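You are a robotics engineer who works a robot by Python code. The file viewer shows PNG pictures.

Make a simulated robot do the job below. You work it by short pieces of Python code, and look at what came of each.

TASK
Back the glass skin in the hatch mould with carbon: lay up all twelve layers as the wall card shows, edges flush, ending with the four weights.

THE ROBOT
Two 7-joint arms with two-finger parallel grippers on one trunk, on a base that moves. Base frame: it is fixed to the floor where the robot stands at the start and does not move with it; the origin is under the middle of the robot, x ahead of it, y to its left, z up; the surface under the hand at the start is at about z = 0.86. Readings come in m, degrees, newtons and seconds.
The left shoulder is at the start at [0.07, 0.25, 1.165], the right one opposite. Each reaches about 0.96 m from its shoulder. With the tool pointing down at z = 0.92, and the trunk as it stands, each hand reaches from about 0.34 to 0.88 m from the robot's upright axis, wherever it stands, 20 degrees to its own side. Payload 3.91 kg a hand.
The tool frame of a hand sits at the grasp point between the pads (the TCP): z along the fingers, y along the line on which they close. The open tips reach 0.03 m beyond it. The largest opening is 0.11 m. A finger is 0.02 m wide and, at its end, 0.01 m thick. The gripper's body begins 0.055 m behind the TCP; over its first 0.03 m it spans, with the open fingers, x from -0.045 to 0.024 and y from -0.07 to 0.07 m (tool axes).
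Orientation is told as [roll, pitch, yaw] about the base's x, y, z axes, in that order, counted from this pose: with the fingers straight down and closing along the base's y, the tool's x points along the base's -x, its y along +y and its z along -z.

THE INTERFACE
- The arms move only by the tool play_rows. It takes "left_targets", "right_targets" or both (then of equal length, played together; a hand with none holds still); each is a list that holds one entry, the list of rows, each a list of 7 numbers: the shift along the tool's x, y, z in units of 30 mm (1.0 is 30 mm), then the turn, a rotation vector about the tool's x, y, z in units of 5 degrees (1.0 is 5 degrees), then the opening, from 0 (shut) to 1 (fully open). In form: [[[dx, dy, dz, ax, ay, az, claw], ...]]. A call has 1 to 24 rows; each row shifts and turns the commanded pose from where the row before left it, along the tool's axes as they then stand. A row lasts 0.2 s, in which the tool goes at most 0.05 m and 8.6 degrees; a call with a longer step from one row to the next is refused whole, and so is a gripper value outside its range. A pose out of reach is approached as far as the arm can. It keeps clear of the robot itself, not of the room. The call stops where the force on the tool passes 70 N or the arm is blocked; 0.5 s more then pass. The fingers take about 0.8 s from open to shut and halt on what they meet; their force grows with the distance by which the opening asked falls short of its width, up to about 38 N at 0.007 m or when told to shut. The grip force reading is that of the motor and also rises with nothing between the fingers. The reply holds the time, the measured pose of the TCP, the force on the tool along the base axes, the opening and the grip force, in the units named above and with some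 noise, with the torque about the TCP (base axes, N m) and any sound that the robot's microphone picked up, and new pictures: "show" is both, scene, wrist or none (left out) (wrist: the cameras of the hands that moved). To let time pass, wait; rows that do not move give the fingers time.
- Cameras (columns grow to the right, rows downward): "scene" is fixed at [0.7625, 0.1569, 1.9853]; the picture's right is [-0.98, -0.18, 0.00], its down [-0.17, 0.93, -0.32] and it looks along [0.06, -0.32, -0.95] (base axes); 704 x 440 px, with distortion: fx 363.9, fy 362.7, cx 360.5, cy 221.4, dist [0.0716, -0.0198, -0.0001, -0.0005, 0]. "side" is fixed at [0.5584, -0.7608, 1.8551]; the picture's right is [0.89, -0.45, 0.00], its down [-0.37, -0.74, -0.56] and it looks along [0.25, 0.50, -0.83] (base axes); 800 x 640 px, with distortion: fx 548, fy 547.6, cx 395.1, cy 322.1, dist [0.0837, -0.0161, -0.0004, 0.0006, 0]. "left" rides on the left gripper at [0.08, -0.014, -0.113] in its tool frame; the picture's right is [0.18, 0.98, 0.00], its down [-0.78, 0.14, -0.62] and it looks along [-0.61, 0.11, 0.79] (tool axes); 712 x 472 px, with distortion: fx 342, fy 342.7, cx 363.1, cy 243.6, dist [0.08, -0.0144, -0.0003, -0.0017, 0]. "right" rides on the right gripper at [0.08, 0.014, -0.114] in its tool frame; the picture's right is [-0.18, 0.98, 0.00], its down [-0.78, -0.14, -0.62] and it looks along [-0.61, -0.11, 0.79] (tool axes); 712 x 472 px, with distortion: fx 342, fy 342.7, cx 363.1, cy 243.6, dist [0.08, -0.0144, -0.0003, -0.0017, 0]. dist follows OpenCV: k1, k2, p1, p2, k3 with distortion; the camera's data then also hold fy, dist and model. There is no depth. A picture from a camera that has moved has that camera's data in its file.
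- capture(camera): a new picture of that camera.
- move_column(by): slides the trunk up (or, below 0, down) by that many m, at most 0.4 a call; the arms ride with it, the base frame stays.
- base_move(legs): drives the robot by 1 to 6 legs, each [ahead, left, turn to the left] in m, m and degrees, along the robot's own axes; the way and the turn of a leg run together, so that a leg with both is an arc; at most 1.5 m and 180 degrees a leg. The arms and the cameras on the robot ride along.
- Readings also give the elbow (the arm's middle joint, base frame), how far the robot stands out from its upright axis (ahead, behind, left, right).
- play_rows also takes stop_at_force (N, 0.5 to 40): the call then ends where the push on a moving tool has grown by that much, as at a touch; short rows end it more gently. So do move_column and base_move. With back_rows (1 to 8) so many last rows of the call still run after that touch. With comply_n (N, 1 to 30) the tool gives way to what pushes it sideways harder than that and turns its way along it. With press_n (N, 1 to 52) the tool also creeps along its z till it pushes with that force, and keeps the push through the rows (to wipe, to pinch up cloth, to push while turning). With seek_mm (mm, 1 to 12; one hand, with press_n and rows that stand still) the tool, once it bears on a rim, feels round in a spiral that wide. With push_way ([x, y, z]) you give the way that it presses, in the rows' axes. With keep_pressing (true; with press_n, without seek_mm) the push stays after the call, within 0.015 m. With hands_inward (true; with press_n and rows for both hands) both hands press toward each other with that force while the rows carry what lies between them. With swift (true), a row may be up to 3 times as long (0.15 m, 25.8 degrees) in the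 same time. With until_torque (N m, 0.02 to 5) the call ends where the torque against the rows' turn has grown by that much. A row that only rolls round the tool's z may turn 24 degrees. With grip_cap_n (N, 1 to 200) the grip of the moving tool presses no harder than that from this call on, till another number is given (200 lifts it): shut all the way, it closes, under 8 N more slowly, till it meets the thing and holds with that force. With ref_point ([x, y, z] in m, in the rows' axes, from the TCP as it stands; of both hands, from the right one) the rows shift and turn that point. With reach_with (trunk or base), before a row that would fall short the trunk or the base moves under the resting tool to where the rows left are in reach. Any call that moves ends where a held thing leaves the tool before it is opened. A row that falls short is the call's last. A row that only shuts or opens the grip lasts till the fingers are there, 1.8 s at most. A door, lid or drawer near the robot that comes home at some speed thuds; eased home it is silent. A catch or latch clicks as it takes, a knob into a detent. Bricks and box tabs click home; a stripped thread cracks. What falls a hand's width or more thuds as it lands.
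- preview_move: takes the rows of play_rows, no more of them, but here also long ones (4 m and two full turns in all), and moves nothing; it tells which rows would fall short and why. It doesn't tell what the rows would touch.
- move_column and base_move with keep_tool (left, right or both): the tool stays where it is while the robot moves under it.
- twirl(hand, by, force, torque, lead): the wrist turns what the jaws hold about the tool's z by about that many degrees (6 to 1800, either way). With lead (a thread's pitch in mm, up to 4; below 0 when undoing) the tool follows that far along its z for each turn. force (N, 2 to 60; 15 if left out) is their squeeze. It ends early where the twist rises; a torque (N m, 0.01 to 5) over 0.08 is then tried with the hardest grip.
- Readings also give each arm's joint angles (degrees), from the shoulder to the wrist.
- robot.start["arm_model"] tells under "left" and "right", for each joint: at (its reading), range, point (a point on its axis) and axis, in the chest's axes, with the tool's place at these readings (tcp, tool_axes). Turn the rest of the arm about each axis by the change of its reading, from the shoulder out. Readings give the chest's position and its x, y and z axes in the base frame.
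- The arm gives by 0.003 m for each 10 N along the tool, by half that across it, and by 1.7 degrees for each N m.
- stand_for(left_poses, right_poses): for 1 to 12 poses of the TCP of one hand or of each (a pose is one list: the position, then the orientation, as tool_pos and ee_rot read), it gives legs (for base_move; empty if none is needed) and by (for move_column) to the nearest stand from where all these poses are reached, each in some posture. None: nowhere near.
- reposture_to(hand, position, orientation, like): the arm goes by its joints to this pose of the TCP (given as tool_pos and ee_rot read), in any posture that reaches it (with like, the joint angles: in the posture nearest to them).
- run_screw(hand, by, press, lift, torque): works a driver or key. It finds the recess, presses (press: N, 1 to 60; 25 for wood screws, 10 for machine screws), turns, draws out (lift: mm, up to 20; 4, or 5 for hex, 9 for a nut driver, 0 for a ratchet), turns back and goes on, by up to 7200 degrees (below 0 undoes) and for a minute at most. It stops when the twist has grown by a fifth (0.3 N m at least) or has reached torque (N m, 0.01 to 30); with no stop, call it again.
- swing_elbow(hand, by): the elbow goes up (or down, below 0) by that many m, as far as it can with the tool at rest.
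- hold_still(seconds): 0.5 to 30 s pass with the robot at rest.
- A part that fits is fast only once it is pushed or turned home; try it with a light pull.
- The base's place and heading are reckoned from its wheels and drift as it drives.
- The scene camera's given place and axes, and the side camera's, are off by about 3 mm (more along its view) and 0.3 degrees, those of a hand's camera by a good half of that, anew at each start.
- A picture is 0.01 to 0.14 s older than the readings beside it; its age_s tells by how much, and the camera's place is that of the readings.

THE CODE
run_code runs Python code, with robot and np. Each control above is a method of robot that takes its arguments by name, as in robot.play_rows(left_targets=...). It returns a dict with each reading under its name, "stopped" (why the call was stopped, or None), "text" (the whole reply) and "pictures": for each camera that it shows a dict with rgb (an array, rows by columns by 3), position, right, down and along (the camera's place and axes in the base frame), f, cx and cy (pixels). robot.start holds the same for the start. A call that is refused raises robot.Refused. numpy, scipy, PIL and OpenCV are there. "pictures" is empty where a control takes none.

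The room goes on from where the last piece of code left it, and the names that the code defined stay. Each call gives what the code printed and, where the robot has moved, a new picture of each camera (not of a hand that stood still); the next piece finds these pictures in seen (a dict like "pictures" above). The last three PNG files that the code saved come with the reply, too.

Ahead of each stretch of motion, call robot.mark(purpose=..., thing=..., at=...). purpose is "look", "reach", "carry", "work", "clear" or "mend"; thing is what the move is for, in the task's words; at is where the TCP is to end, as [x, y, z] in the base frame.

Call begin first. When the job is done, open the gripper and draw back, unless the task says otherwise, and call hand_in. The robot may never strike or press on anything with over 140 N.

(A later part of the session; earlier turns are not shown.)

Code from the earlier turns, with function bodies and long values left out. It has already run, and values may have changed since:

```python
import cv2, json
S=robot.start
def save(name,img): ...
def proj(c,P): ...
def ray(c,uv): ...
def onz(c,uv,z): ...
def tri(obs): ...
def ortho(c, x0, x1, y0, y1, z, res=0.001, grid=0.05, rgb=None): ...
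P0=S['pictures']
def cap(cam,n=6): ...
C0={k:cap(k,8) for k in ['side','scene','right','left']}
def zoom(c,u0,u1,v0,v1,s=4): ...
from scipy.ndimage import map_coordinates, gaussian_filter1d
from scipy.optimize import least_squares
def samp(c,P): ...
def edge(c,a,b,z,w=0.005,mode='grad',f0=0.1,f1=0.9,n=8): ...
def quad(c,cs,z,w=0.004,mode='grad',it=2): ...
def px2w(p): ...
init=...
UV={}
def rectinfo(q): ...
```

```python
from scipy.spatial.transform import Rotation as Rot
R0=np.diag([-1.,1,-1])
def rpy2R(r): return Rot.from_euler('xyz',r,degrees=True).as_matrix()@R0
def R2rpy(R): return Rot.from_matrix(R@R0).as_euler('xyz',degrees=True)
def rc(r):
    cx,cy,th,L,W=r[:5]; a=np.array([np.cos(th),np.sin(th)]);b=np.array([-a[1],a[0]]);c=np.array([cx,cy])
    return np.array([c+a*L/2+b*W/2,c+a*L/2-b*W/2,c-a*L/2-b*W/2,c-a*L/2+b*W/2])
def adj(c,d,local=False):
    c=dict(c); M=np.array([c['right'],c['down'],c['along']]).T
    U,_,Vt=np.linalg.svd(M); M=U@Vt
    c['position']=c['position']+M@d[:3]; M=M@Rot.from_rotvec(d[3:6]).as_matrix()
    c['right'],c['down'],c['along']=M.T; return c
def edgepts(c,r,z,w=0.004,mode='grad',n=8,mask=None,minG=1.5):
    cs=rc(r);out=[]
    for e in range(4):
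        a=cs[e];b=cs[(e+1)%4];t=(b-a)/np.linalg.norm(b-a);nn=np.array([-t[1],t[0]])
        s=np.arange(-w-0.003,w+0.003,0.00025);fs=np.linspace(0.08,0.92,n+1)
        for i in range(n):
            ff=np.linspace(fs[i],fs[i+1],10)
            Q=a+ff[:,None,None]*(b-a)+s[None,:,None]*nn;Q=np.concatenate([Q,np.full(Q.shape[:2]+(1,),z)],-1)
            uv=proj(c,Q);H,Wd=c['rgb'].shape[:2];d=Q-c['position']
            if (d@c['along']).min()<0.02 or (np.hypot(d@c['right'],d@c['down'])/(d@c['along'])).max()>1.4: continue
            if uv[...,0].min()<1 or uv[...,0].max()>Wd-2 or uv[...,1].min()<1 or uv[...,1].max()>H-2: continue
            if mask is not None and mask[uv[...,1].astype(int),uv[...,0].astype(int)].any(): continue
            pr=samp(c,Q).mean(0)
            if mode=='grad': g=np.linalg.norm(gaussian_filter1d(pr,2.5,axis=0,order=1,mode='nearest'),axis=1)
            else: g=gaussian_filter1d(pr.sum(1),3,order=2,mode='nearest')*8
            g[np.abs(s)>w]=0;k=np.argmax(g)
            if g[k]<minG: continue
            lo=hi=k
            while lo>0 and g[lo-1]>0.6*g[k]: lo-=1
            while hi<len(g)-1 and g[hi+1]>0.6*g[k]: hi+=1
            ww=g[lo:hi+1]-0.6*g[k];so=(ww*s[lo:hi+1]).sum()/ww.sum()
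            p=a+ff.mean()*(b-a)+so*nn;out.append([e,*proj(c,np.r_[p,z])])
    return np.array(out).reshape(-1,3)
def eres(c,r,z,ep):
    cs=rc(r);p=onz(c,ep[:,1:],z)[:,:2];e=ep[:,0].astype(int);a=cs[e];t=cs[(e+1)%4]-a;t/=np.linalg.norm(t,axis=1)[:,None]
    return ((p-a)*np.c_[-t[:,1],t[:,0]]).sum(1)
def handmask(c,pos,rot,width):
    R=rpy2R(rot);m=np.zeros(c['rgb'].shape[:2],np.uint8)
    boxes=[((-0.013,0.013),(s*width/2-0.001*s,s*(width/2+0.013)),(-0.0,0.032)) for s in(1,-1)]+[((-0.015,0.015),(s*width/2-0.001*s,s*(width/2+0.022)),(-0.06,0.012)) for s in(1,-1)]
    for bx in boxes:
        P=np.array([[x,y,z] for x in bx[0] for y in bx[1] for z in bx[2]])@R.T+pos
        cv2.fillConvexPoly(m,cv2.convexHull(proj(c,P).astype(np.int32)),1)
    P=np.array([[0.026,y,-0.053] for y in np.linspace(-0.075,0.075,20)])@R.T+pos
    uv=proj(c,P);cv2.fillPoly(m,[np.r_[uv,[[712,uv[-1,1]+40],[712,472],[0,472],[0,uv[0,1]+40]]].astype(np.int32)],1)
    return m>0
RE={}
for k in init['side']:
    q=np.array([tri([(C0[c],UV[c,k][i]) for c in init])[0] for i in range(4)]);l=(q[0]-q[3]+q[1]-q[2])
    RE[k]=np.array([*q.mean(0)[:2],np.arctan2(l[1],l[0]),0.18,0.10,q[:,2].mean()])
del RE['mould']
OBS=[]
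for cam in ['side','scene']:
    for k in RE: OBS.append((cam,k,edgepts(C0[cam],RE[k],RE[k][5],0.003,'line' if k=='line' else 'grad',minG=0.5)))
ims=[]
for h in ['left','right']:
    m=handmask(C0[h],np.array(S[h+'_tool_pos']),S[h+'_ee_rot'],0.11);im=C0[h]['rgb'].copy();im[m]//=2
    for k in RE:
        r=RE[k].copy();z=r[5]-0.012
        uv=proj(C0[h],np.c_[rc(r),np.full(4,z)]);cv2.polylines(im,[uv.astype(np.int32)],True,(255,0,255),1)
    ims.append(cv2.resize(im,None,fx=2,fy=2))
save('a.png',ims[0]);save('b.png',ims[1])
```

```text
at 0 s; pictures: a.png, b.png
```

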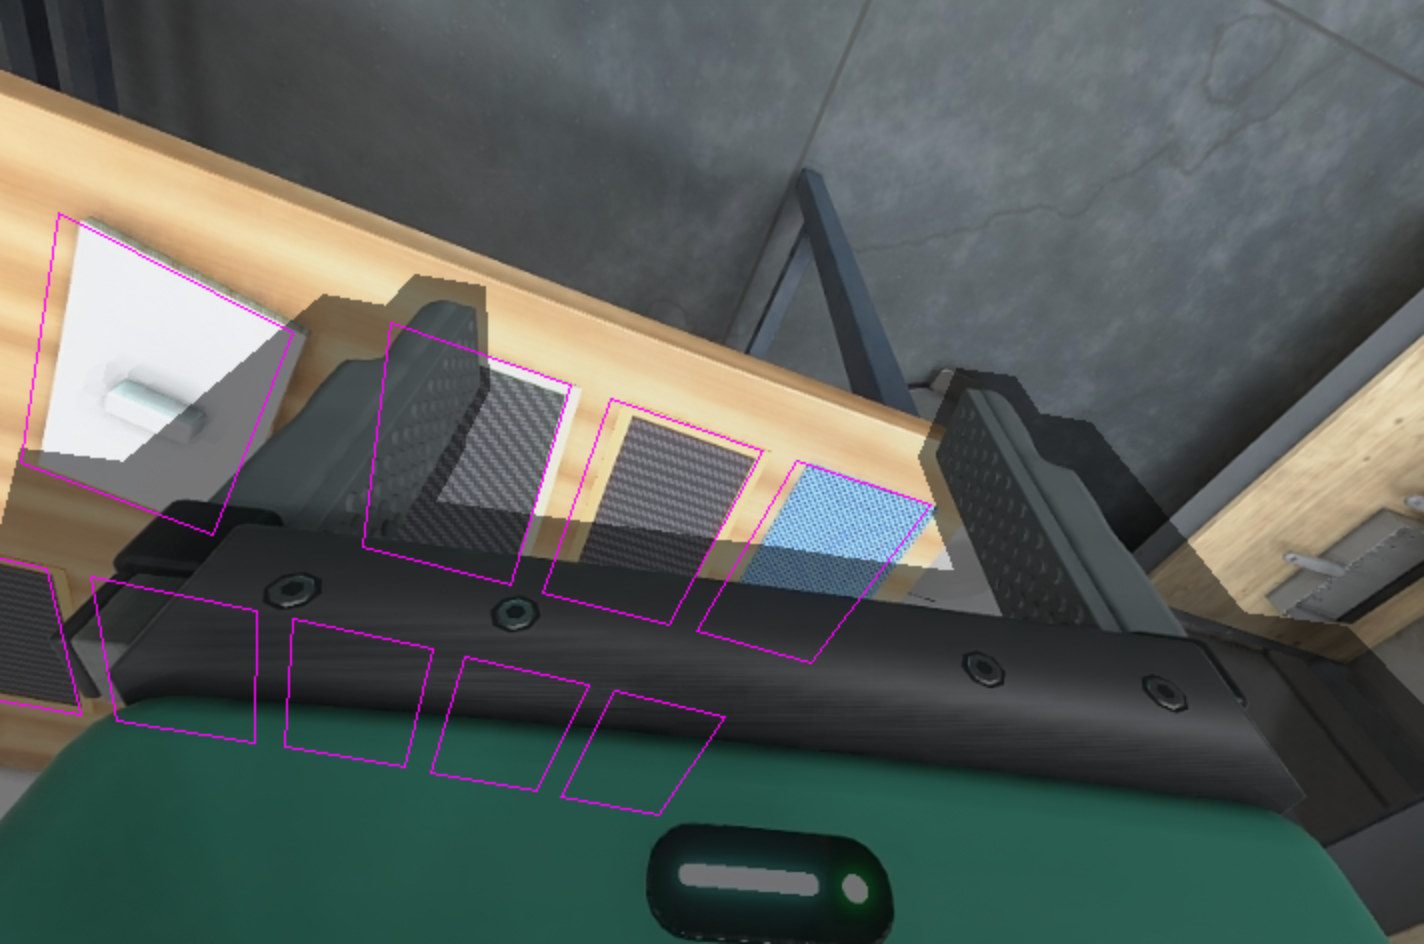

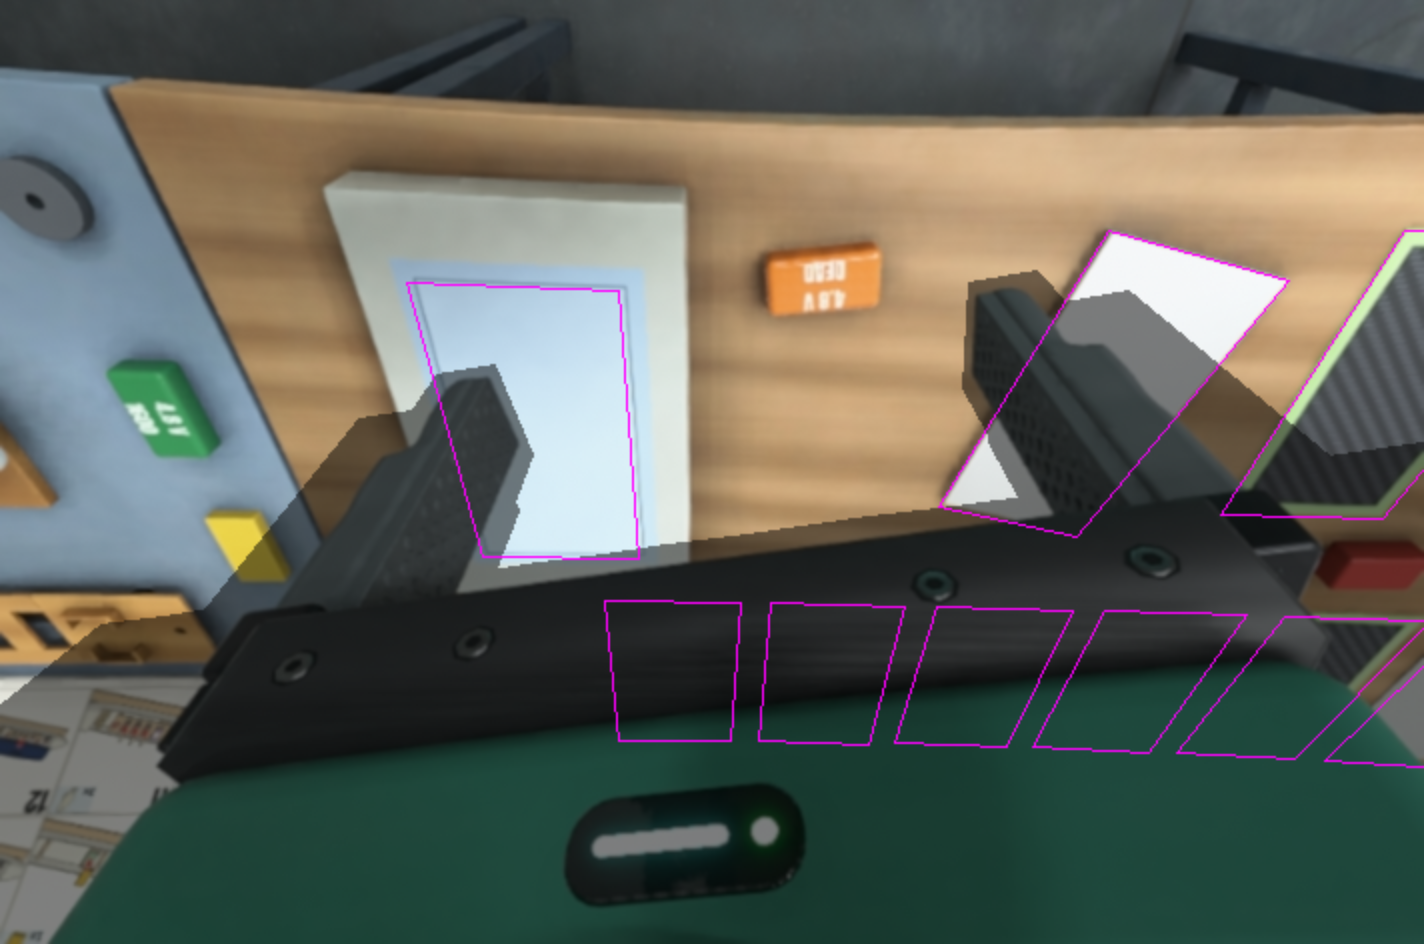

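```python
PL=['grey','greenB','pink','white','orangeB','yellow','blue','orangeA','greenA']
KEYS=PL+['line','plate']
CAMS=['side','scene','left','right']
MAN=[('left','plate',2,(81,222)),('left','plate',3,(302,336)),('left','plate',1,(40,465)),('left','greenA',3,(582,388)),('left','blue',2,(806,464)),('left','blue',3,(940,508)),
     ('right','line',2,(415,279)),('right','line',3,(627,286)),('right','line',0,(644,552)),('right','plate',2,(1112,232)),('right','plate',3,(1287,279)),('right','plate',1,(944,504))]
def unpack(x):
    D={c:x[6*i:6*i+6] for i,c in enumerate(CAMS)};zt,zm,zp,L,W=x[24:29];Rr={}
    for i,k in enumerate(KEYS):
        p=x[29+3*i:32+3*i]
        Rr[k]=np.r_[p,(L,W,zt) if k in PL else ((x[-4],x[-3],zm) if k=='line' else (x[-2],x[-1],zp))]
    return D,Rr
def res(x,obs,man):
    D,Rr=unpack(x);cc={c:adj(C0[c],D[c]) for c in CAMS};o=[]
    for cam,k,ep in obs:
        if len(ep): o.append(eres(cc[cam],Rr[k],Rr[k][5],ep)/0.0006)
    for cam,k,i,uv in man: o.append((proj(cc[cam],np.r_[rc(Rr[k])[i],Rr[k][5]])-(np.array(uv)-0.5)/2)/1.0)
    for c in CAMS:
        s=1 if c in('side','scene') else 0.6
        o.append(D[c]/(s*np.array([.002,.002,.004,.004,.004,.004])))
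    return np.concatenate(o)
x0=np.r_[np.zeros(24),0.868,0.897,0.872,0.18,0.1,np.concatenate([RE[k][:3] for k in KEYS]),0.18,0.1,0.18,0.1]
r=least_squares(res,x0,args=(OBS,MAN),loss='soft_l1',x_scale=0.001);x1=r.x
D,RR=unpack(x1)
OBS2=list(OBS)
for h in ['left','right']:
    m=handmask(C0[h],np.array(S[h+'_tool_pos']),S[h+'_ee_rot'],0.11)
    for k in (['greenA','blue'] if h=='left' else ['greenA','line']):
        OBS2.append((h,k,edgepts(adj(C0[h],D[h]),RR[k],RR[k][5],0.003,'line' if k=='line' else 'grad',mask=m,minG=1.0)))
r=least_squares(res,x1,args=(OBS2,MAN),loss='soft_l1',x_scale=0.001);x2=r.x
D,RR=unpack(x2)
print(np.round(x2[24:29],4),np.round(x2[-4:],4),np.sqrt(np.mean(r.fun**2)))
for c in CAMS: print(c,np.round(D[c][:3]*1000,1),np.round(np.degrees(D[c][3:]),2))
for k in KEYS: print(k,np.round(RR[k][:2],4),round(np.degrees(RR[k][2]),2))
print('leg feet',onz(C0['left'],[(405,87)],0),onz(C0['right'],[(595,20),(280,12),(262,10)],0))
print(onz(C0['left'],[(20,0),(50,30)],0))
```

```text
[0.8626 0.8911 0.8684 0.1803 0.0996] [0.1815 0.1015 0.1793 0.099 ] 0.6989773418515256
side [ 1.9 -0.1  2.7] [-0.3  -0.02  0.23]
scene [1.3 5.6 6. ] [-0.07 -0.21 -0.04]
left [-0.  -0.3 -0.2] [ 0.02 -0.22  0.22]
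right [-0.3  1.  -2.6] [-0.06 -0.01 -0.02]
grey [1.0099 0.1475] -12.15
greenB [0.9841 0.0253] -12.19
pink [ 0.9583 -0.0977] -12.31
white [ 0.933  -0.2192] -12.23
orangeB [ 0.9075 -0.3412] -12.13
yellow [ 0.882  -0.4634] -12.3
blue [0.7494 0.2424] -12.2
orangeA [0.7238 0.121 ] -12.41
greenA [ 0.6984 -0.0013] -12.15
line [ 0.6211 -0.4788] -11.87
plate [ 0.6714 -0.165 ] -25.71
leg feet [[0.67159519 0.30741248 0.        ]] [[ 6.73442103e-01  3.00369474e-01  0.00000000e+00]
 [ 4.81925216e-01 -5.91068547e-01 -2.22044605e-16]
 [ 4.69284162e-01 -6.40281967e-01  0.00000000e+00]]
[[ 0.66799369 -0.79806994  0.        ]
 [ 0.7272626  -0.7477407   0.        ]]
at 0 s; pictures: none, as the robot has not moved
```

```python
CS={c:adj(C0[c],D[c]) for c in CAMS}
ZT=0.862
spots={'T1':(1.123,-0.05),'T2':(1.08,-0.205),'T3':(1.02,-0.44),'T4':(0.875,-0.59),'W1':(0.87,0.195),'W2':(0.835,0.03),'W3':(0.82,-0.17),'W4':(0.955,-0.67)}
for nm,cam in [('a.png','side'),('b.png','scene')]:
    ims=[ortho(CS[cam],p[0]-0.065,p[0]+0.065,p[1]-0.065,p[1]+0.065,ZT+(0.008 if k[0]=='T' else 0.02),0.0004,0.02)[:324,:324] for k,p in spots.items()]
    save(nm,np.vstack([np.hstack(ims[:4]),np.hstack(ims[4:])]))
AM=S['arm_model']
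def fk(h,q):
    m=AM[h];R=np.eye(3);t=np.zeros(3);pts=[]
    for i in range(7):
        a=np.array(m['axis'][i]);a=a/np.linalg.norm(a);p=np.array(m['point'][i]);pts.append(R@p+t)
        Ri=Rot.from_rotvec(a*np.radians(q[i]-m['at'][i])).as_matrix()
        t=t+R@(p-Ri@p);R=R@Ri
    return R@np.array(m['tcp'])+t,R@np.array(m['tool_axes']).T,np.array(pts)
def ik(h,p,R,q0=None):
    m=AM[h];lo,hi=np.array(m['range']).T
    q0=np.clip(np.array(m['at']) if q0 is None else q0,lo+1,hi-1)
    def f(q):
        pp,RR_,_=fk(h,q);return np.r_[(pp-p)*1000,Rot.from_matrix(RR_@R.T).as_rotvec()*200,(q-q0)*0.003]
    r=least_squares(f,q0,bounds=(lo+0.5,hi-0.5),max_nfev=60);return r.x,np.linalg.norm(r.fun[:3]),np.linalg.norm(r.fun[3:6])/200*57.3
print(fk('left',AM['left']['at'])[:2])
TH=np.radians(-12.2);eu=np.array([np.cos(TH),np.sin(TH),0]);ev=np.array([-np.sin(TH),np.cos(TH),0]);ez=np.array([0,0,1.])
M0=RR['line'][:2]
def test(u,v,hd,zc=1.165):
    b=u*eu+v*ev;Rb=Rot.from_euler('z',hd,degrees=True).as_matrix();out=[]
    for h,lst in [('left',[('grey',RR['grey'][:2],.89,-12),('blue',RR['blue'][:2],.89,-12),('greenA',RR['greenA'][:2],.89,-12),('T1',spots['T1'],.893,-20),('T2',spots['T2'],.893,-20),('M',M0,.92,-12),('Mfar',M0+0.08*eu[:2],.92,-12),('Mnear',M0-0.08*eu[:2],.92,-12),('Mhi',M0,1.05,-12),('M90',M0,.92,-102)]),
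                  ('right',[('white',RR['white'][:2],.89,-12),('pink',RR['pink'][:2],.89,-12),('greenA',RR['greenA'][:2],.89,-12),('T2',spots['T2'],.893,-20),('T3',spots['T3'],.893,-5),('W4',spots['W4'],.89,20),('M',M0,.92,-12),('Mnear',M0-0.08*eu[:2],.92,-12),('Mhi',M0,1.05,-12),('M90',M0,.92,78)])]:
        for n,p,z,yaw in lst:
            q,e,ea=ik(h,Rb.T@(np.r_[p,z]-b)-[0.0045,0,zc],Rb.T@rpy2R([0,0,yaw]))
            print(h,n,np.round(q),round(e,1),round(ea,1))
test(0.30,-0.08,-12.2)
```

```text
(array([ 0.4755,  0.1309, -0.05  ]), array([[-1.0e+00,  0.0e+00,  6.4e-03],
       [-1.0e-04,  1.0e+00, -6.0e-04],
       [-6.4e-03, -6.0e-04, -1.0e+00]]))
left grey [  71.   54.  -73.   79. -101.   89. -157.] 0.0 0.0
left blue [  60.   93.  -76.  125.  -98.   76. -147.] 0.0 0.0
left greenA [  62.   58.  -76.  136. -107.   94. -104.] 0.0 0.0
left T1 [  80.   19.  -79.   37. -102.   87. -170.] 0.0 0.0
left T2 [  81.    5.  -80.   35. -102.   87. -159.] 0.0 0.0
left M [  75.  -18.  -85.   81. -105.   97.  -83.] 0.0 0.0
left Mfar [  77.  -18.  -84.   68. -105.   94.  -95.] 0.0 0.0
left Mnear [  73.  -20.  -87.   90. -106.   99.  -72.] 0.0 0.0
left Mhi [ 95. -18. -83.  80. -86.  96. -81.] 0.0 0.0
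left M90 [  82.  -17.  -91.   81.  -98.   90. -171.] 0.0 0.0
right white [ 74.   3. -77.  65.  71. -94.  60.] 0.0 0.0
right pink [ 78. -17. -81.  40.  73. -89.  57.] 0.0 0.0
right greenA [ 77. -13. -92.  90.  77. -91. 103.] 0.0 0.0
right T2 [ 83. -22. -90.   7.  86. -78.  38.] 23.9 6.3
right T3 [ 77.  10. -73.  42.  71. -91.  23.] 0.0 0.0
right W4 [ 76.  32. -71.  48.  74. -90. -18.] 0.0 0.0
right M [ 59.  61. -66. 133.  77. -97.  68.] 0.0 0.0
right Mnear [  34.   58.  -40.  143.   75. -111.   71.] 8.7 2.4
right Mhi [  74.   59.  -58.  133.   97. -109.   72.] 0.0 0.0
right M90 [ 63.  62. -70. 133.  78. -95. -21.] 0.0 0.0
at 0 s; pictures: a.png, b.png
```

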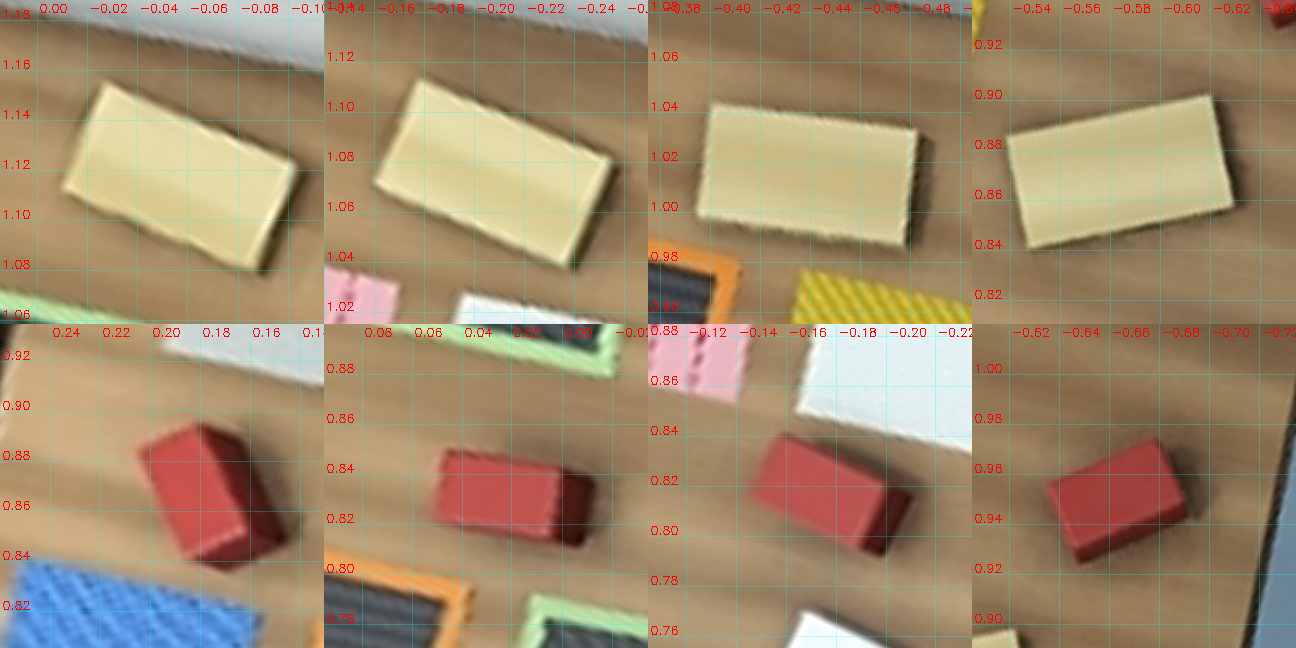

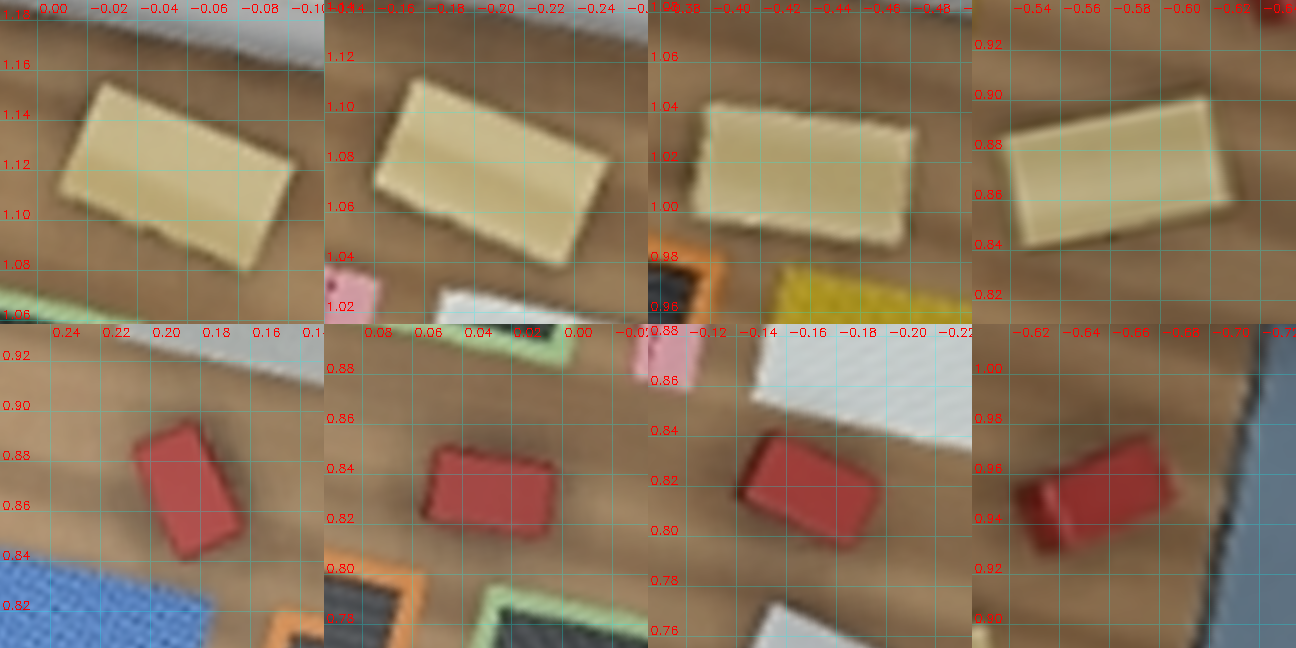

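```python
def fitrect(cams,r0,z,w=0.003,free=(0,1,2),mode='grad',masks=None,it=2,edges=None,minG=0.8,n=8):
    r=np.r_[r0[:5],z].astype(float);free=list(free)
    for _ in range(it):
        eps=[edgepts(c,r,r[5],w,mode,mask=None if masks is None else masks[i],minG=minG,n=n) for i,c in enumerate(cams)]
        if edges is not None: eps=[e[np.isin(e[:,0],edges[i])] for i,e in enumerate(eps)]
        def f(x):
            rr=r.copy();rr[free]=x;return np.concatenate([eres(c,rr,rr[5],e) for c,e in zip(cams,eps) if len(e)])/0.0005
        s=least_squares(f,r[free],loss='soft_l1',x_scale=0.001);r[free]=s.x;w=min(w,0.003)
    return r,np.median(np.abs(s.fun))*0.5,[len(e) for e in eps]
def show(r): return 'c=(%.4f,%.4f) ang=%.1f L=%.4f W=%.4f z=%.4f'%(r[0],r[1],np.degrees(r[2]),r[3],r[4],r[5])
g={'T1':(1.117,-0.056,66.5),'T2':(1.076,-0.207,66.5),'T3':(1.015,-0.439,83),'T4':(0.871,-0.583,101.5),'W1':(0.867,0.186,24),'W2':(0.833,0.032,81),'W3':(0.819,-0.164,66),'W4':(0.95,-0.662,112)}
for k,v in g.items():
    t=k[0]=='T'
    r,e,n=fitrect([CS['side'],CS['scene']],[v[0],v[1],np.radians(v[2]),0.084 if t else 0.05,0.045 if t else 0.03],ZT+(0.008 if t else 0.02),free=(0,1,2,3,4,5) if t else (0,1,2),n=5)
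    RR[k]=r;print(k,show(r),round(e,2))
# wall card corners
for a,b in [((470+167/3.5,30/3.5),None),((470+843/3.5,940/3.5),(130+770/5,0)),((470+452/3.5,1450/3.5),(130+905/5,555/5)),((470+45/3.5,660/3.5),(130+465/5,1355/5))]:
    if b is None: b=(130+40/5,1135/5)
    p,e=tri([(CS['side'],a),(CS['scene'],b)]);print('card',np.round(p,3),'u',round(p@eu,3),'v',round(p@ev,3),e)
print('table back',[np.round([p@eu,p@ev],3) for p in onz(CS['side'],[(220+945/4,160+8/4),(638,536)],ZT)])
def score(u,v,hd,zc=1.165,pr=False):
    b=u*eu+v*ev;Rb=Rot.from_euler('z',hd,degrees=True).as_matrix();w=[]
    for h,lst in [('left',[('grey',RR['grey'][:2],.89,-12),('greenA',RR['greenA'][:2],.89,-12),('T1',RR['T1'][:2],.893,-23.5),('T2',RR['T2'][:2],.893,-23.5),('Mn',M0-0.06*eu[:2]-0.025*ev[:2],.92,-12),('Mf',M0+0.08*eu[:2]-0.025*ev[:2],.92,-12)]),
                  ('right',[('white',RR['white'][:2],.89,-12),('T3',RR['T3'][:2],.893,-7),('W4',RR['W4'][:2],.89,22),('Mn',M0-0.06*eu[:2],.92,-12)])]:
        for n,p,z,yaw in lst:
            q,e,ea=ik(h,Rb.T@(np.r_[p,z]-b)-[0.0045,0,zc],Rb.T@rpy2R([0,0,yaw]))
            w.append('%s%s j2=%d j4=%d j7=%d%s'%(h[0],n,q[1],q[3],q[6],' X' if e>0.5 else ''))
    print(u,v,hd,' | '.join(w))
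for u,v,hd in [(0.28,-0.06,-20),(0.28,-0.03,-25),(0.30,-0.03,-25),(0.28,0.0,-28),(0.26,-0.05,-25)]: score(u,v,hd)
```

```text
T1 c=(1.1179,-0.0556) ang=67.2 L=0.0838 W=0.0461 z=0.8687 0.11
T2 c=(1.0766,-0.2066) ang=67.1 L=0.0838 W=0.0467 z=0.8684 0.15
T3 c=(1.0162,-0.4380) ang=82.4 L=0.0839 W=0.0464 z=0.8684 0.15
T4 c=(0.8718,-0.5835) ang=101.8 L=0.0831 W=0.0454 z=0.8687 0.34
W1 c=(0.8679,0.1844) ang=26.0 L=0.0500 W=0.0300 z=0.8820 0.87
W2 c=(0.8319,0.0279) ang=80.6 L=0.0500 W=0.0300 z=0.8820 0.88
W3 c=(0.8202,-0.1689) ang=63.2 L=0.0500 W=0.0300 z=0.8820 0.76
W4 c=(0.9521,-0.6609) ang=114.0 L=0.0500 W=0.0300 z=0.8820 0.67
card [1.199 0.031 1.337] u 1.165 v 0.284 [array([-0.7,  0.5]), array([-0.7, -0.4])]
card [ 1.079 -0.554  1.332] u 1.172 v -0.313 [array([-2.8,  1.3]), array([-1. , -1.2])]
card [ 1.074 -0.554  0.919] u 1.167 v -0.315 [array([-2. ,  0.6]), array([-0.9, -0.6])]
card [1.193 0.032 0.93 ] u 1.159 v 0.283 [array([-0.9,  0.4]), array([-0.7, -0.4])]
table back [array([1.161, 0.465]), array([ 1.159, -0.512])]
0.28 -0.06 -20 lgrey j2=63 j4=82 j7=-154 | lgreenA j2=64 j4=138 j7=-100 | lT1 j2=29 j4=45 j7=-168 | lT2 j2=15 j4=42 j7=-157 | lMn j2=-16 j4=82 j7=-74 | lMf j2=-15 j4=62 j7=-94 | rwhite j2=-8 j4=50 j7=50 | rT3 j2=-12 j4=5 j7=5 X | rW4 j2=7 j4=11 j7=-38 | rMn j2=55 j4=134 j7=65
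0.28 -0.03 -25 lgrey j2=69 j4=88 j7=-149 | lgreenA j2=66 j4=140 j7=-93 | lT1 j2=36 j4=53 j7=-162 | lT2 j2=21 j4=48 j7=-152 | lMn j2=-15 j4=80 j7=-72 | lMf j2=-13 j4=61 j7=-93 | rwhite j2=-12 j4=46 j7=45 | rT3 j2=-15 j4=5 j7=3 X | rW4 j2=1 j4=5 j7=-42 X | rMn j2=53 j4=130 j7=59
0.3 -0.03 -25 lgrey j2=72 j4=92 j7=-147 | lgreenA j2=65 j4=143 j7=-87 X | lT1 j2=39 j4=60 j7=-158 | lT2 j2=24 j4=56 j7=-148 | lMn j2=-16 j4=82 j7=-70 | lMf j2=-13 j4=65 j7=-90 | rwhite j2=-9 j4=53 j7=49 | rT3 j2=-15 j4=5 j7=3 X | rW4 j2=1 j4=5 j7=-43 X | rMn j2=55 j4=133 j7=60
0.28 0.0 -28 lgrey j2=72 j4=92 j7=-145 | lgreenA j2=64 j4=141 j7=-88 | lT1 j2=39 j4=57 j7=-158 | lT2 j2=23 j4=50 j7=-149 | lMn j2=-15 j4=76 j7=-72 | lMf j2=-14 j4=57 j7=-93 | rwhite j2=-13 j4=45 j7=42 | rT3 j2=-16 j4=5 j7=1 X | rW4 j2=0 j4=5 j7=-44 X | rMn j2=53 j4=126 j7=53
0.26 -0.05 -25 lgrey j2=68 j4=82 j7=-153 | lgreenA j2=69 j4=138 j7=-99 | lT1 j2=34 j4=45 j7=-168 | lT2 j2=20 j4=42 j7=-157 | lMn j2=-11 j4=82 j7=-74 | lMf j2=-10 j4=63 j7=-94 | rwhite j2=-19 j4=33 j7=39 | rT3 j2=-16 j4=5 j7=4 X | rW4 j2=0 j4=5 j7=-41 X | rMn j2=48 j4=127 j7=60
at 0 s; pictures: none, as the robot has not moved
```

```python
def Ry(yaw,tilt=0):
    # tilt>0: fingers point forward (wrist leans to the camera side)
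    return rpy2R([0,-tilt,yaw])
def rows_between(p0,Ra,p1,Rb,w,n=1):
    rows=[];rv=Rot.from_matrix(Ra.T@Rb).as_rotvec();R=Ra
    for i in range(n):
        rows.append([*(R.T@(p1-p0)/n/0.03),*(np.degrees(rv)/n/5),w]);R=R@Rot.from_rotvec(rv/n).as_matrix()
    return rows
u,v,hd=0.29,-0.07,-15
b=u*eu+v*ev;Rb=Rot.from_euler('z',hd,degrees=True).as_matrix();print(b)
M3=np.r_[M0,0]
tests={'left':[(np.r_[RR['greenA'][:2],.89],Ry(-12)),(M3+[0,0,1.05],Ry(-12)),(M3+[0,0,.92],Ry(-12)),(M3-0.07*eu-0.025*ev+[0,0,.92],Ry(-12)),(M3+0.08*eu-0.025*ev+[0,0,.92],Ry(-12)),(M3+0.045*eu-0.025*ev+[0,0,.92],Ry(78,10)),(M3-0.045*eu-0.025*ev+[0,0,.92],Ry(78,10)),(np.r_[RR['T1'][:2],.893],Ry(-23,10)),(np.r_[RR['T2'][:2],.893],Ry(-23,10)),(np.r_[RR['grey'][:2],.89],Ry(-12))],
'right':[(np.r_[RR['white'][:2],.89],Ry(-12)),(np.r_[RR['T3'][:2],.893],Ry(-8,10)),(np.r_[RR['W4'][:2],.89],Ry(24)),(M3+[0,0,.92],Ry(-12)),(M3-0.045*eu+[0,0,.92],Ry(78)),(M3-0.07*eu+[0,0,.92],Ry(-12))]}
for h in tests:
    for p,R in tests[h]:
        q,e,ea=ik(h,Rb.T@(p-b)-[0.0045,0,1.165],Rb.T@R);print(h,np.round(q),round(e,1))
    r=robot.stand_for(**{h+'_poses':[[*(Rb.T@(p-b)),*R2rpy(Rb.T@R)] for p,R in tests[h]]});print(r.get('text'))
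h='right';p0=np.array(S[h+'_tool_pos']);Ra=rpy2R(S[h+'_ee_rot'])
for h in tests:
    for p,R in tests[h]:
        p0=np.array(S[h+'_tool_pos']);Ra=rpy2R(S[h+'_ee_rot'])
        r=robot.preview_move(**{h+'_targets':[rows_between(p0,Ra,Rb.T@(p-b),Rb.T@R,1.0,4)]});print(h,r['text'][:400])
```

```text
[ 0.26865787 -0.1297033   0.        ]
left [  62.   60.  -76.  137. -107.   93. -102.] 0.0
left [ 96. -16. -85.  79. -85.  95. -81.] 0.0
left [  75.  -16.  -85.   80. -106.   97.  -83.] 0.0
left [  75.  -21.  -87.   83. -105.   97.  -74.] 0.0
left [  78.  -20.  -84.   61. -104.   93.  -97.] 0.0
left [ 82. -22. -90.  63. -98.  97.  -1.] 7.3
left [ 80. -22. -90.  76. -98.  99.  12.] 8.9
left [  76.   29.  -75.   54. -108.   80. -164.] 0.0
left [  79.   15.  -80.   51. -107.   80. -152.] 0.0
left [  70.   57.  -72.   80. -101.   89. -156.] 0.0
legs: [[0.15, -0.075, 0.0]]
by: 0.2
right [ 75.  -1. -78.  60.  71. -93.  56.] 0.0
right [ 76.  11. -72.  49.  65. -83.  28.] 0.0
right [ 77.  25. -70.  40.  72. -90. -26.] 0.0
right [ 60.  58. -66. 130.  77. -98.  65.] 0.0
right [ 62.  62. -71. 137.  78. -96. -21.] 0.0
right [ 58.  63. -66. 141.  77. -97.  71.] 0.0
legs: [[0.15, 0.075, 0.0], [0.0, 0.0, 15.0]]
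by: 0.2
left every row is in reach
left every row is in reach
left every row is in reach
left every row is in reach
left left hand would fall short: row 4 (row 4: the arm would meet the other arm; short by 0.033 m and 0.0 degrees; the last pose is in reach with the trunk moved by 0.1 m; with reach_with the robot looks for a place from which the rows are in reach)
left left hand would fall short: row 4 (row 4: the arm would meet the other arm; short by 0.064 m and 14.0 degrees; no clear posture reaches the last pose from here; it does with the base -0.071 m ahead and -0.071 to the left; it does with the tool turned by [-10.0, -11.0, -2.0] degrees about the base axes; with reach_with the robot looks for a place from which the rows are in reach)
left left hand would fall short: row 4 (row 4: joint 2 at its end (1 is at the shoulder); short by 0.009 m and 2.0 degrees; no clear posture reaches the last pose from here; it does with the base -0.071 m ahead and -0.071 to the left; it does with the tool turned by [-10.0, -11.0, -2.0] degrees about the base axes; with reach_with the robot looks for a place from which the rows are in reach)
left every row is in reach
left every row is in reach
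left every row is in reach
right every row is in reach
right every row is in reach
right every row is in reach
right every row is in reach
right every row is in reach
right every row is in reach
at 0 s; pictures: scene, side
```

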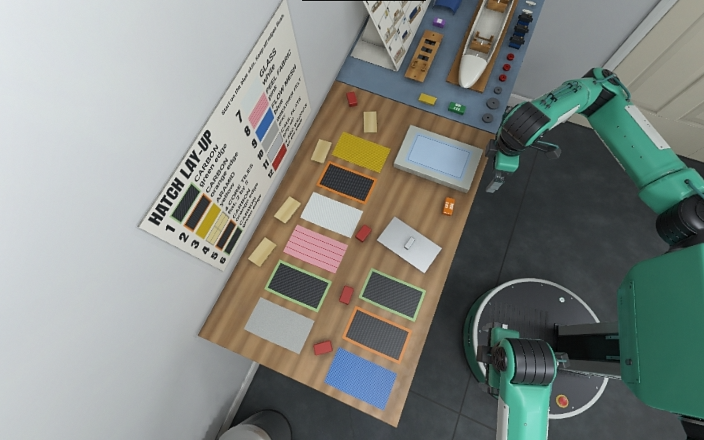

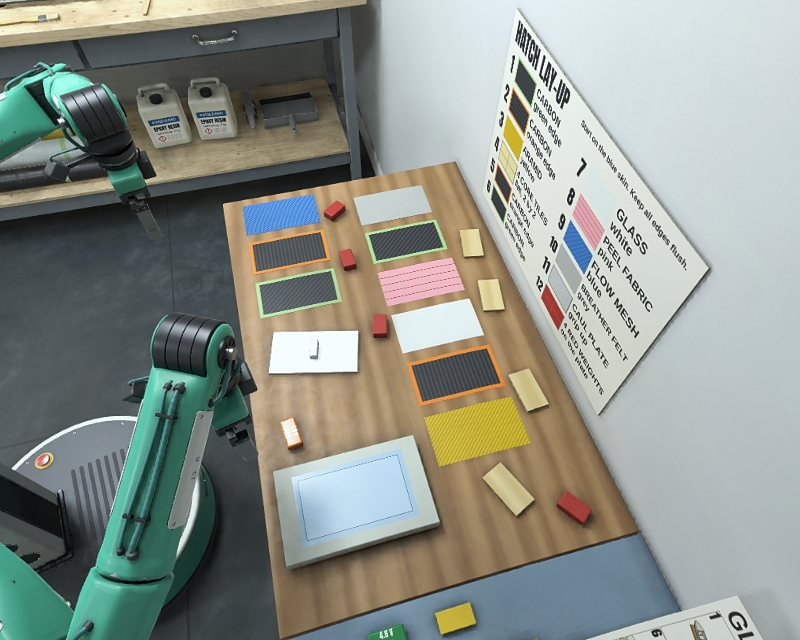

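```python
u,v,hd=0.29,-0.095,-16.5
b=u*eu+v*ev;Rb=Rot.from_euler('z',hd,degrees=True).as_matrix()
for h in tests:
    for p,R in tests[h]:
        q,e,ea=ik(h,Rb.T@(p-b)-[0.0045,0,1.165],Rb.T@R);print(h,np.round(q),round(e,1))
th=np.radians(hd);d=Rot.from_euler('z',-th/2).apply(b-[-0.0015,0.0012,0])*th/(2*np.sin(th/2))
robot.mark(purpose='reach',thing='carbon ply with green edge',at=list(map(float,b+Rb@np.array(S['left_tool_pos']))))
r=robot.base_move(legs=[[float(d[0]),float(d[1]),hd]]);print(r['text']);ST=r
```

```text
left [  61.   67.  -76.  138. -106.   90. -106.] 0.0
left [ 91. -11. -80.  86. -90. 100. -79.] 0.0
left [  78.  -10.  -87.   86. -102.   94.  -80.] 0.0
left [  73.  -16.  -85.   89. -106.   99.  -72.] 0.0
left [  77.  -14.  -83.   69. -105.   95.  -94.] 0.0
left [  75.  -19.  -82.   67. -109.  106.   -1.] 0.0
left [  72.  -20.  -83.   80. -107.  109.   12.] 0.0
left [  76.   33.  -74.   56. -107.   80. -165.] 0.0
left [  78.   21.  -79.   56. -107.   80. -152.] 0.0
left [  69.   61.  -72.   79. -100.   88. -158.] 0.0
right [ 78.  -7. -82.  54.  75. -90.  55.] 0.0
right [ 77.   5. -74.  44.  66. -82.  28.] 0.0
right [ 78.  21. -72.  39.  73. -89. -25.] 0.0
right [  61.   52.  -67.  129.   76. -101.   68.] 0.0
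right [ 64.  55. -72. 136.  77. -98. -17.] 0.0
right [  58.   56.  -67.  140.   76. -101.   75.] 0.0
time_s: 2.7
left_tool_pos: [0.7807, -0.1686, 1.1114]
left_ee_rot: [0.1, 0.2, -16.1]
left_ft_force: [0.2, 0.1, 0.6]
left_wrist_torque: [0.01, -0.02, 0.05]
left_width: 0.11
left_grasp_force: 0.0
left_joint angles: [85.8, 34.1, -62.5, 114.9, -82.4, 114.3, -98.4]
left_elbow: [0.8024, 0.1711, 1.1485]
right_tool_pos: [0.6643, -0.6351, 1.1036]
right_ee_rot: [0.1, 0.2, -16.2]
right_ft_force: [0.3, 0.4, -0.2]
right_wrist_torque: [-0.02, -0.03, 0.0]
right_width: 0.1099
right_grasp_force: 0.1
right_joint angles: [78.8, 62.0, -54.9, 113.1, 95.3, -115.2, 50.6]
right_elbow: [0.3731, -0.803, 1.135]
trunk travel left (down, up): [-0.6, 0.34]
robot x, y, heading: [0.2793, -0.1605, -16.1]
stands out: [0.56, 0.29, 0.539, 0.681]
chest position: [0.2844, -0.1594, 1.1645]
chest axes: [[0.9604, -0.2786, -0.0043], [0.2786, 0.9604, 0.0011], [0.0039, -0.0022, 1.0]]
at 3 s; pictures: scene, right, left, side
```

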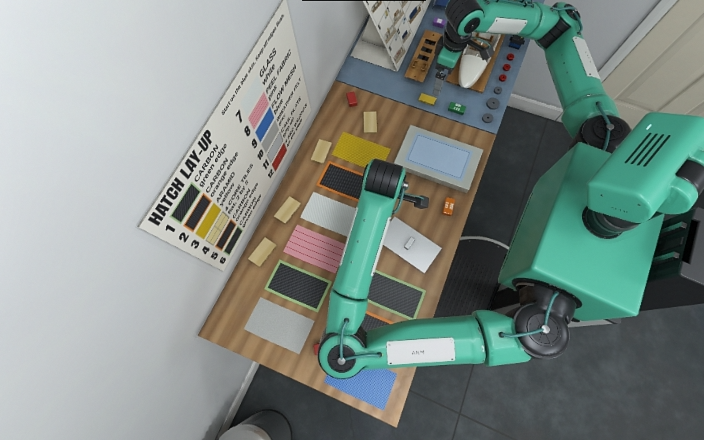

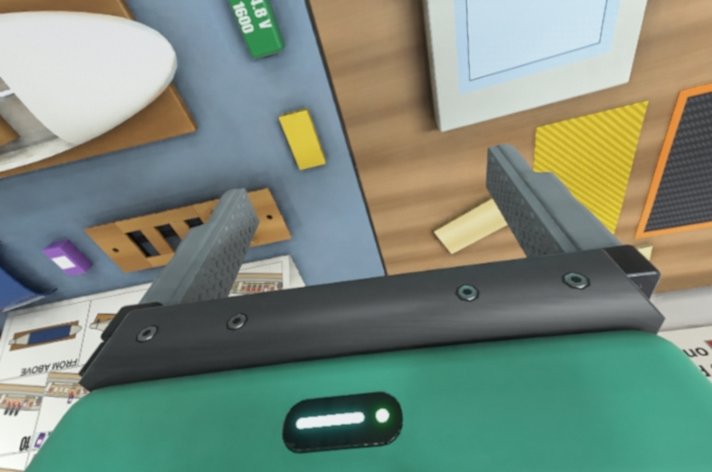

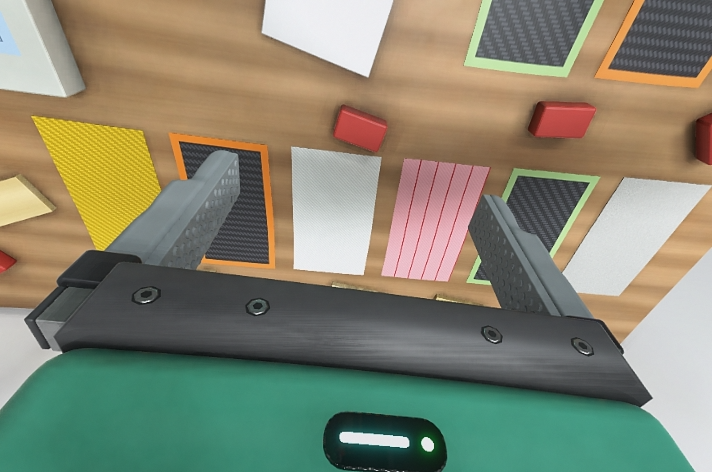

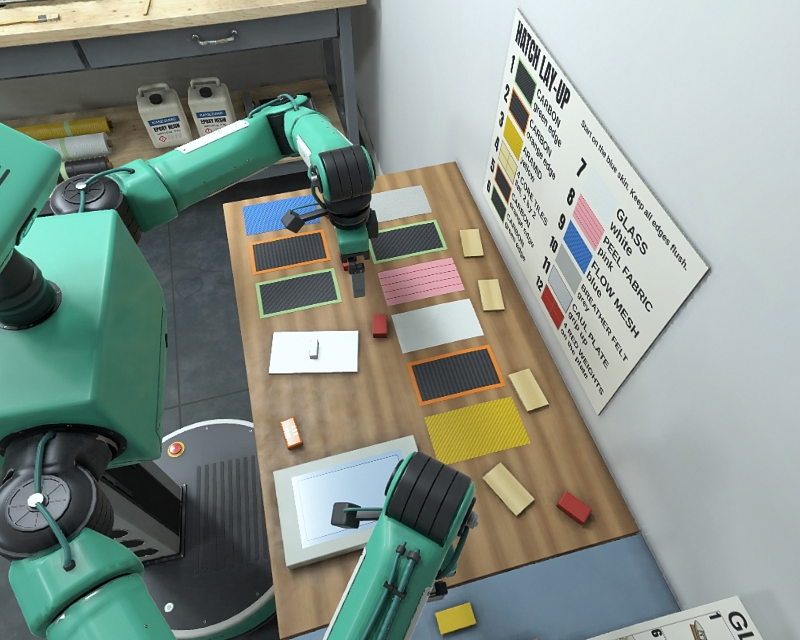

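```python
C1={k:cap(k,6) for k in ['left','right']}
PIV=np.array([0.7,-0.3,0])
def toW(c,T):
    c=dict(c);Rz=Rot.from_euler('z',T[2]).as_matrix()
    c['position']=Rz@(c['position']-PIV)+PIV+[T[0],T[1],T[3] if len(T)>3 else 0]
    for k in['right','down','along']: c[k]=Rz@c[k]
    return c
MK={h:handmask(C1[h],np.array(ST[h+'_tool_pos']),ST[h+'_ee_rot'],0.11) for h in C1}
T=np.zeros(3)
def draw(c,keys,s=2):
    im=cv2.resize(c['rgb'],None,fx=s,fy=s,interpolation=cv2.INTER_CUBIC)
    for k in keys:
        r=RR[k] if isinstance(k,str) else k;cs=rc(r);P=np.concatenate([np.linspace(cs[i],cs[(i+1)%4],10) for i in range(4)]);P=np.c_[P,np.full(40,r[5])]
        d=P-c['position']
        if (d@c['along']).min()<0.02 or (np.hypot(d@c['right'],d@c['down'])/(d@c['along'])).max()>1.6: continue
        cv2.polylines(im,[(((proj(c,P)+0.5)*s-0.5)*16).astype(np.int32)],True,(255,0,255),1,cv2.LINE_AA,4)
    return im
save('a.png',draw(toW(adj(C1['left'],D['left']),T),RR));save('b.png',draw(toW(adj(C1['right'],D['right']),T),RR))
```

```text
at 3 s; pictures: a.png, b.png
```

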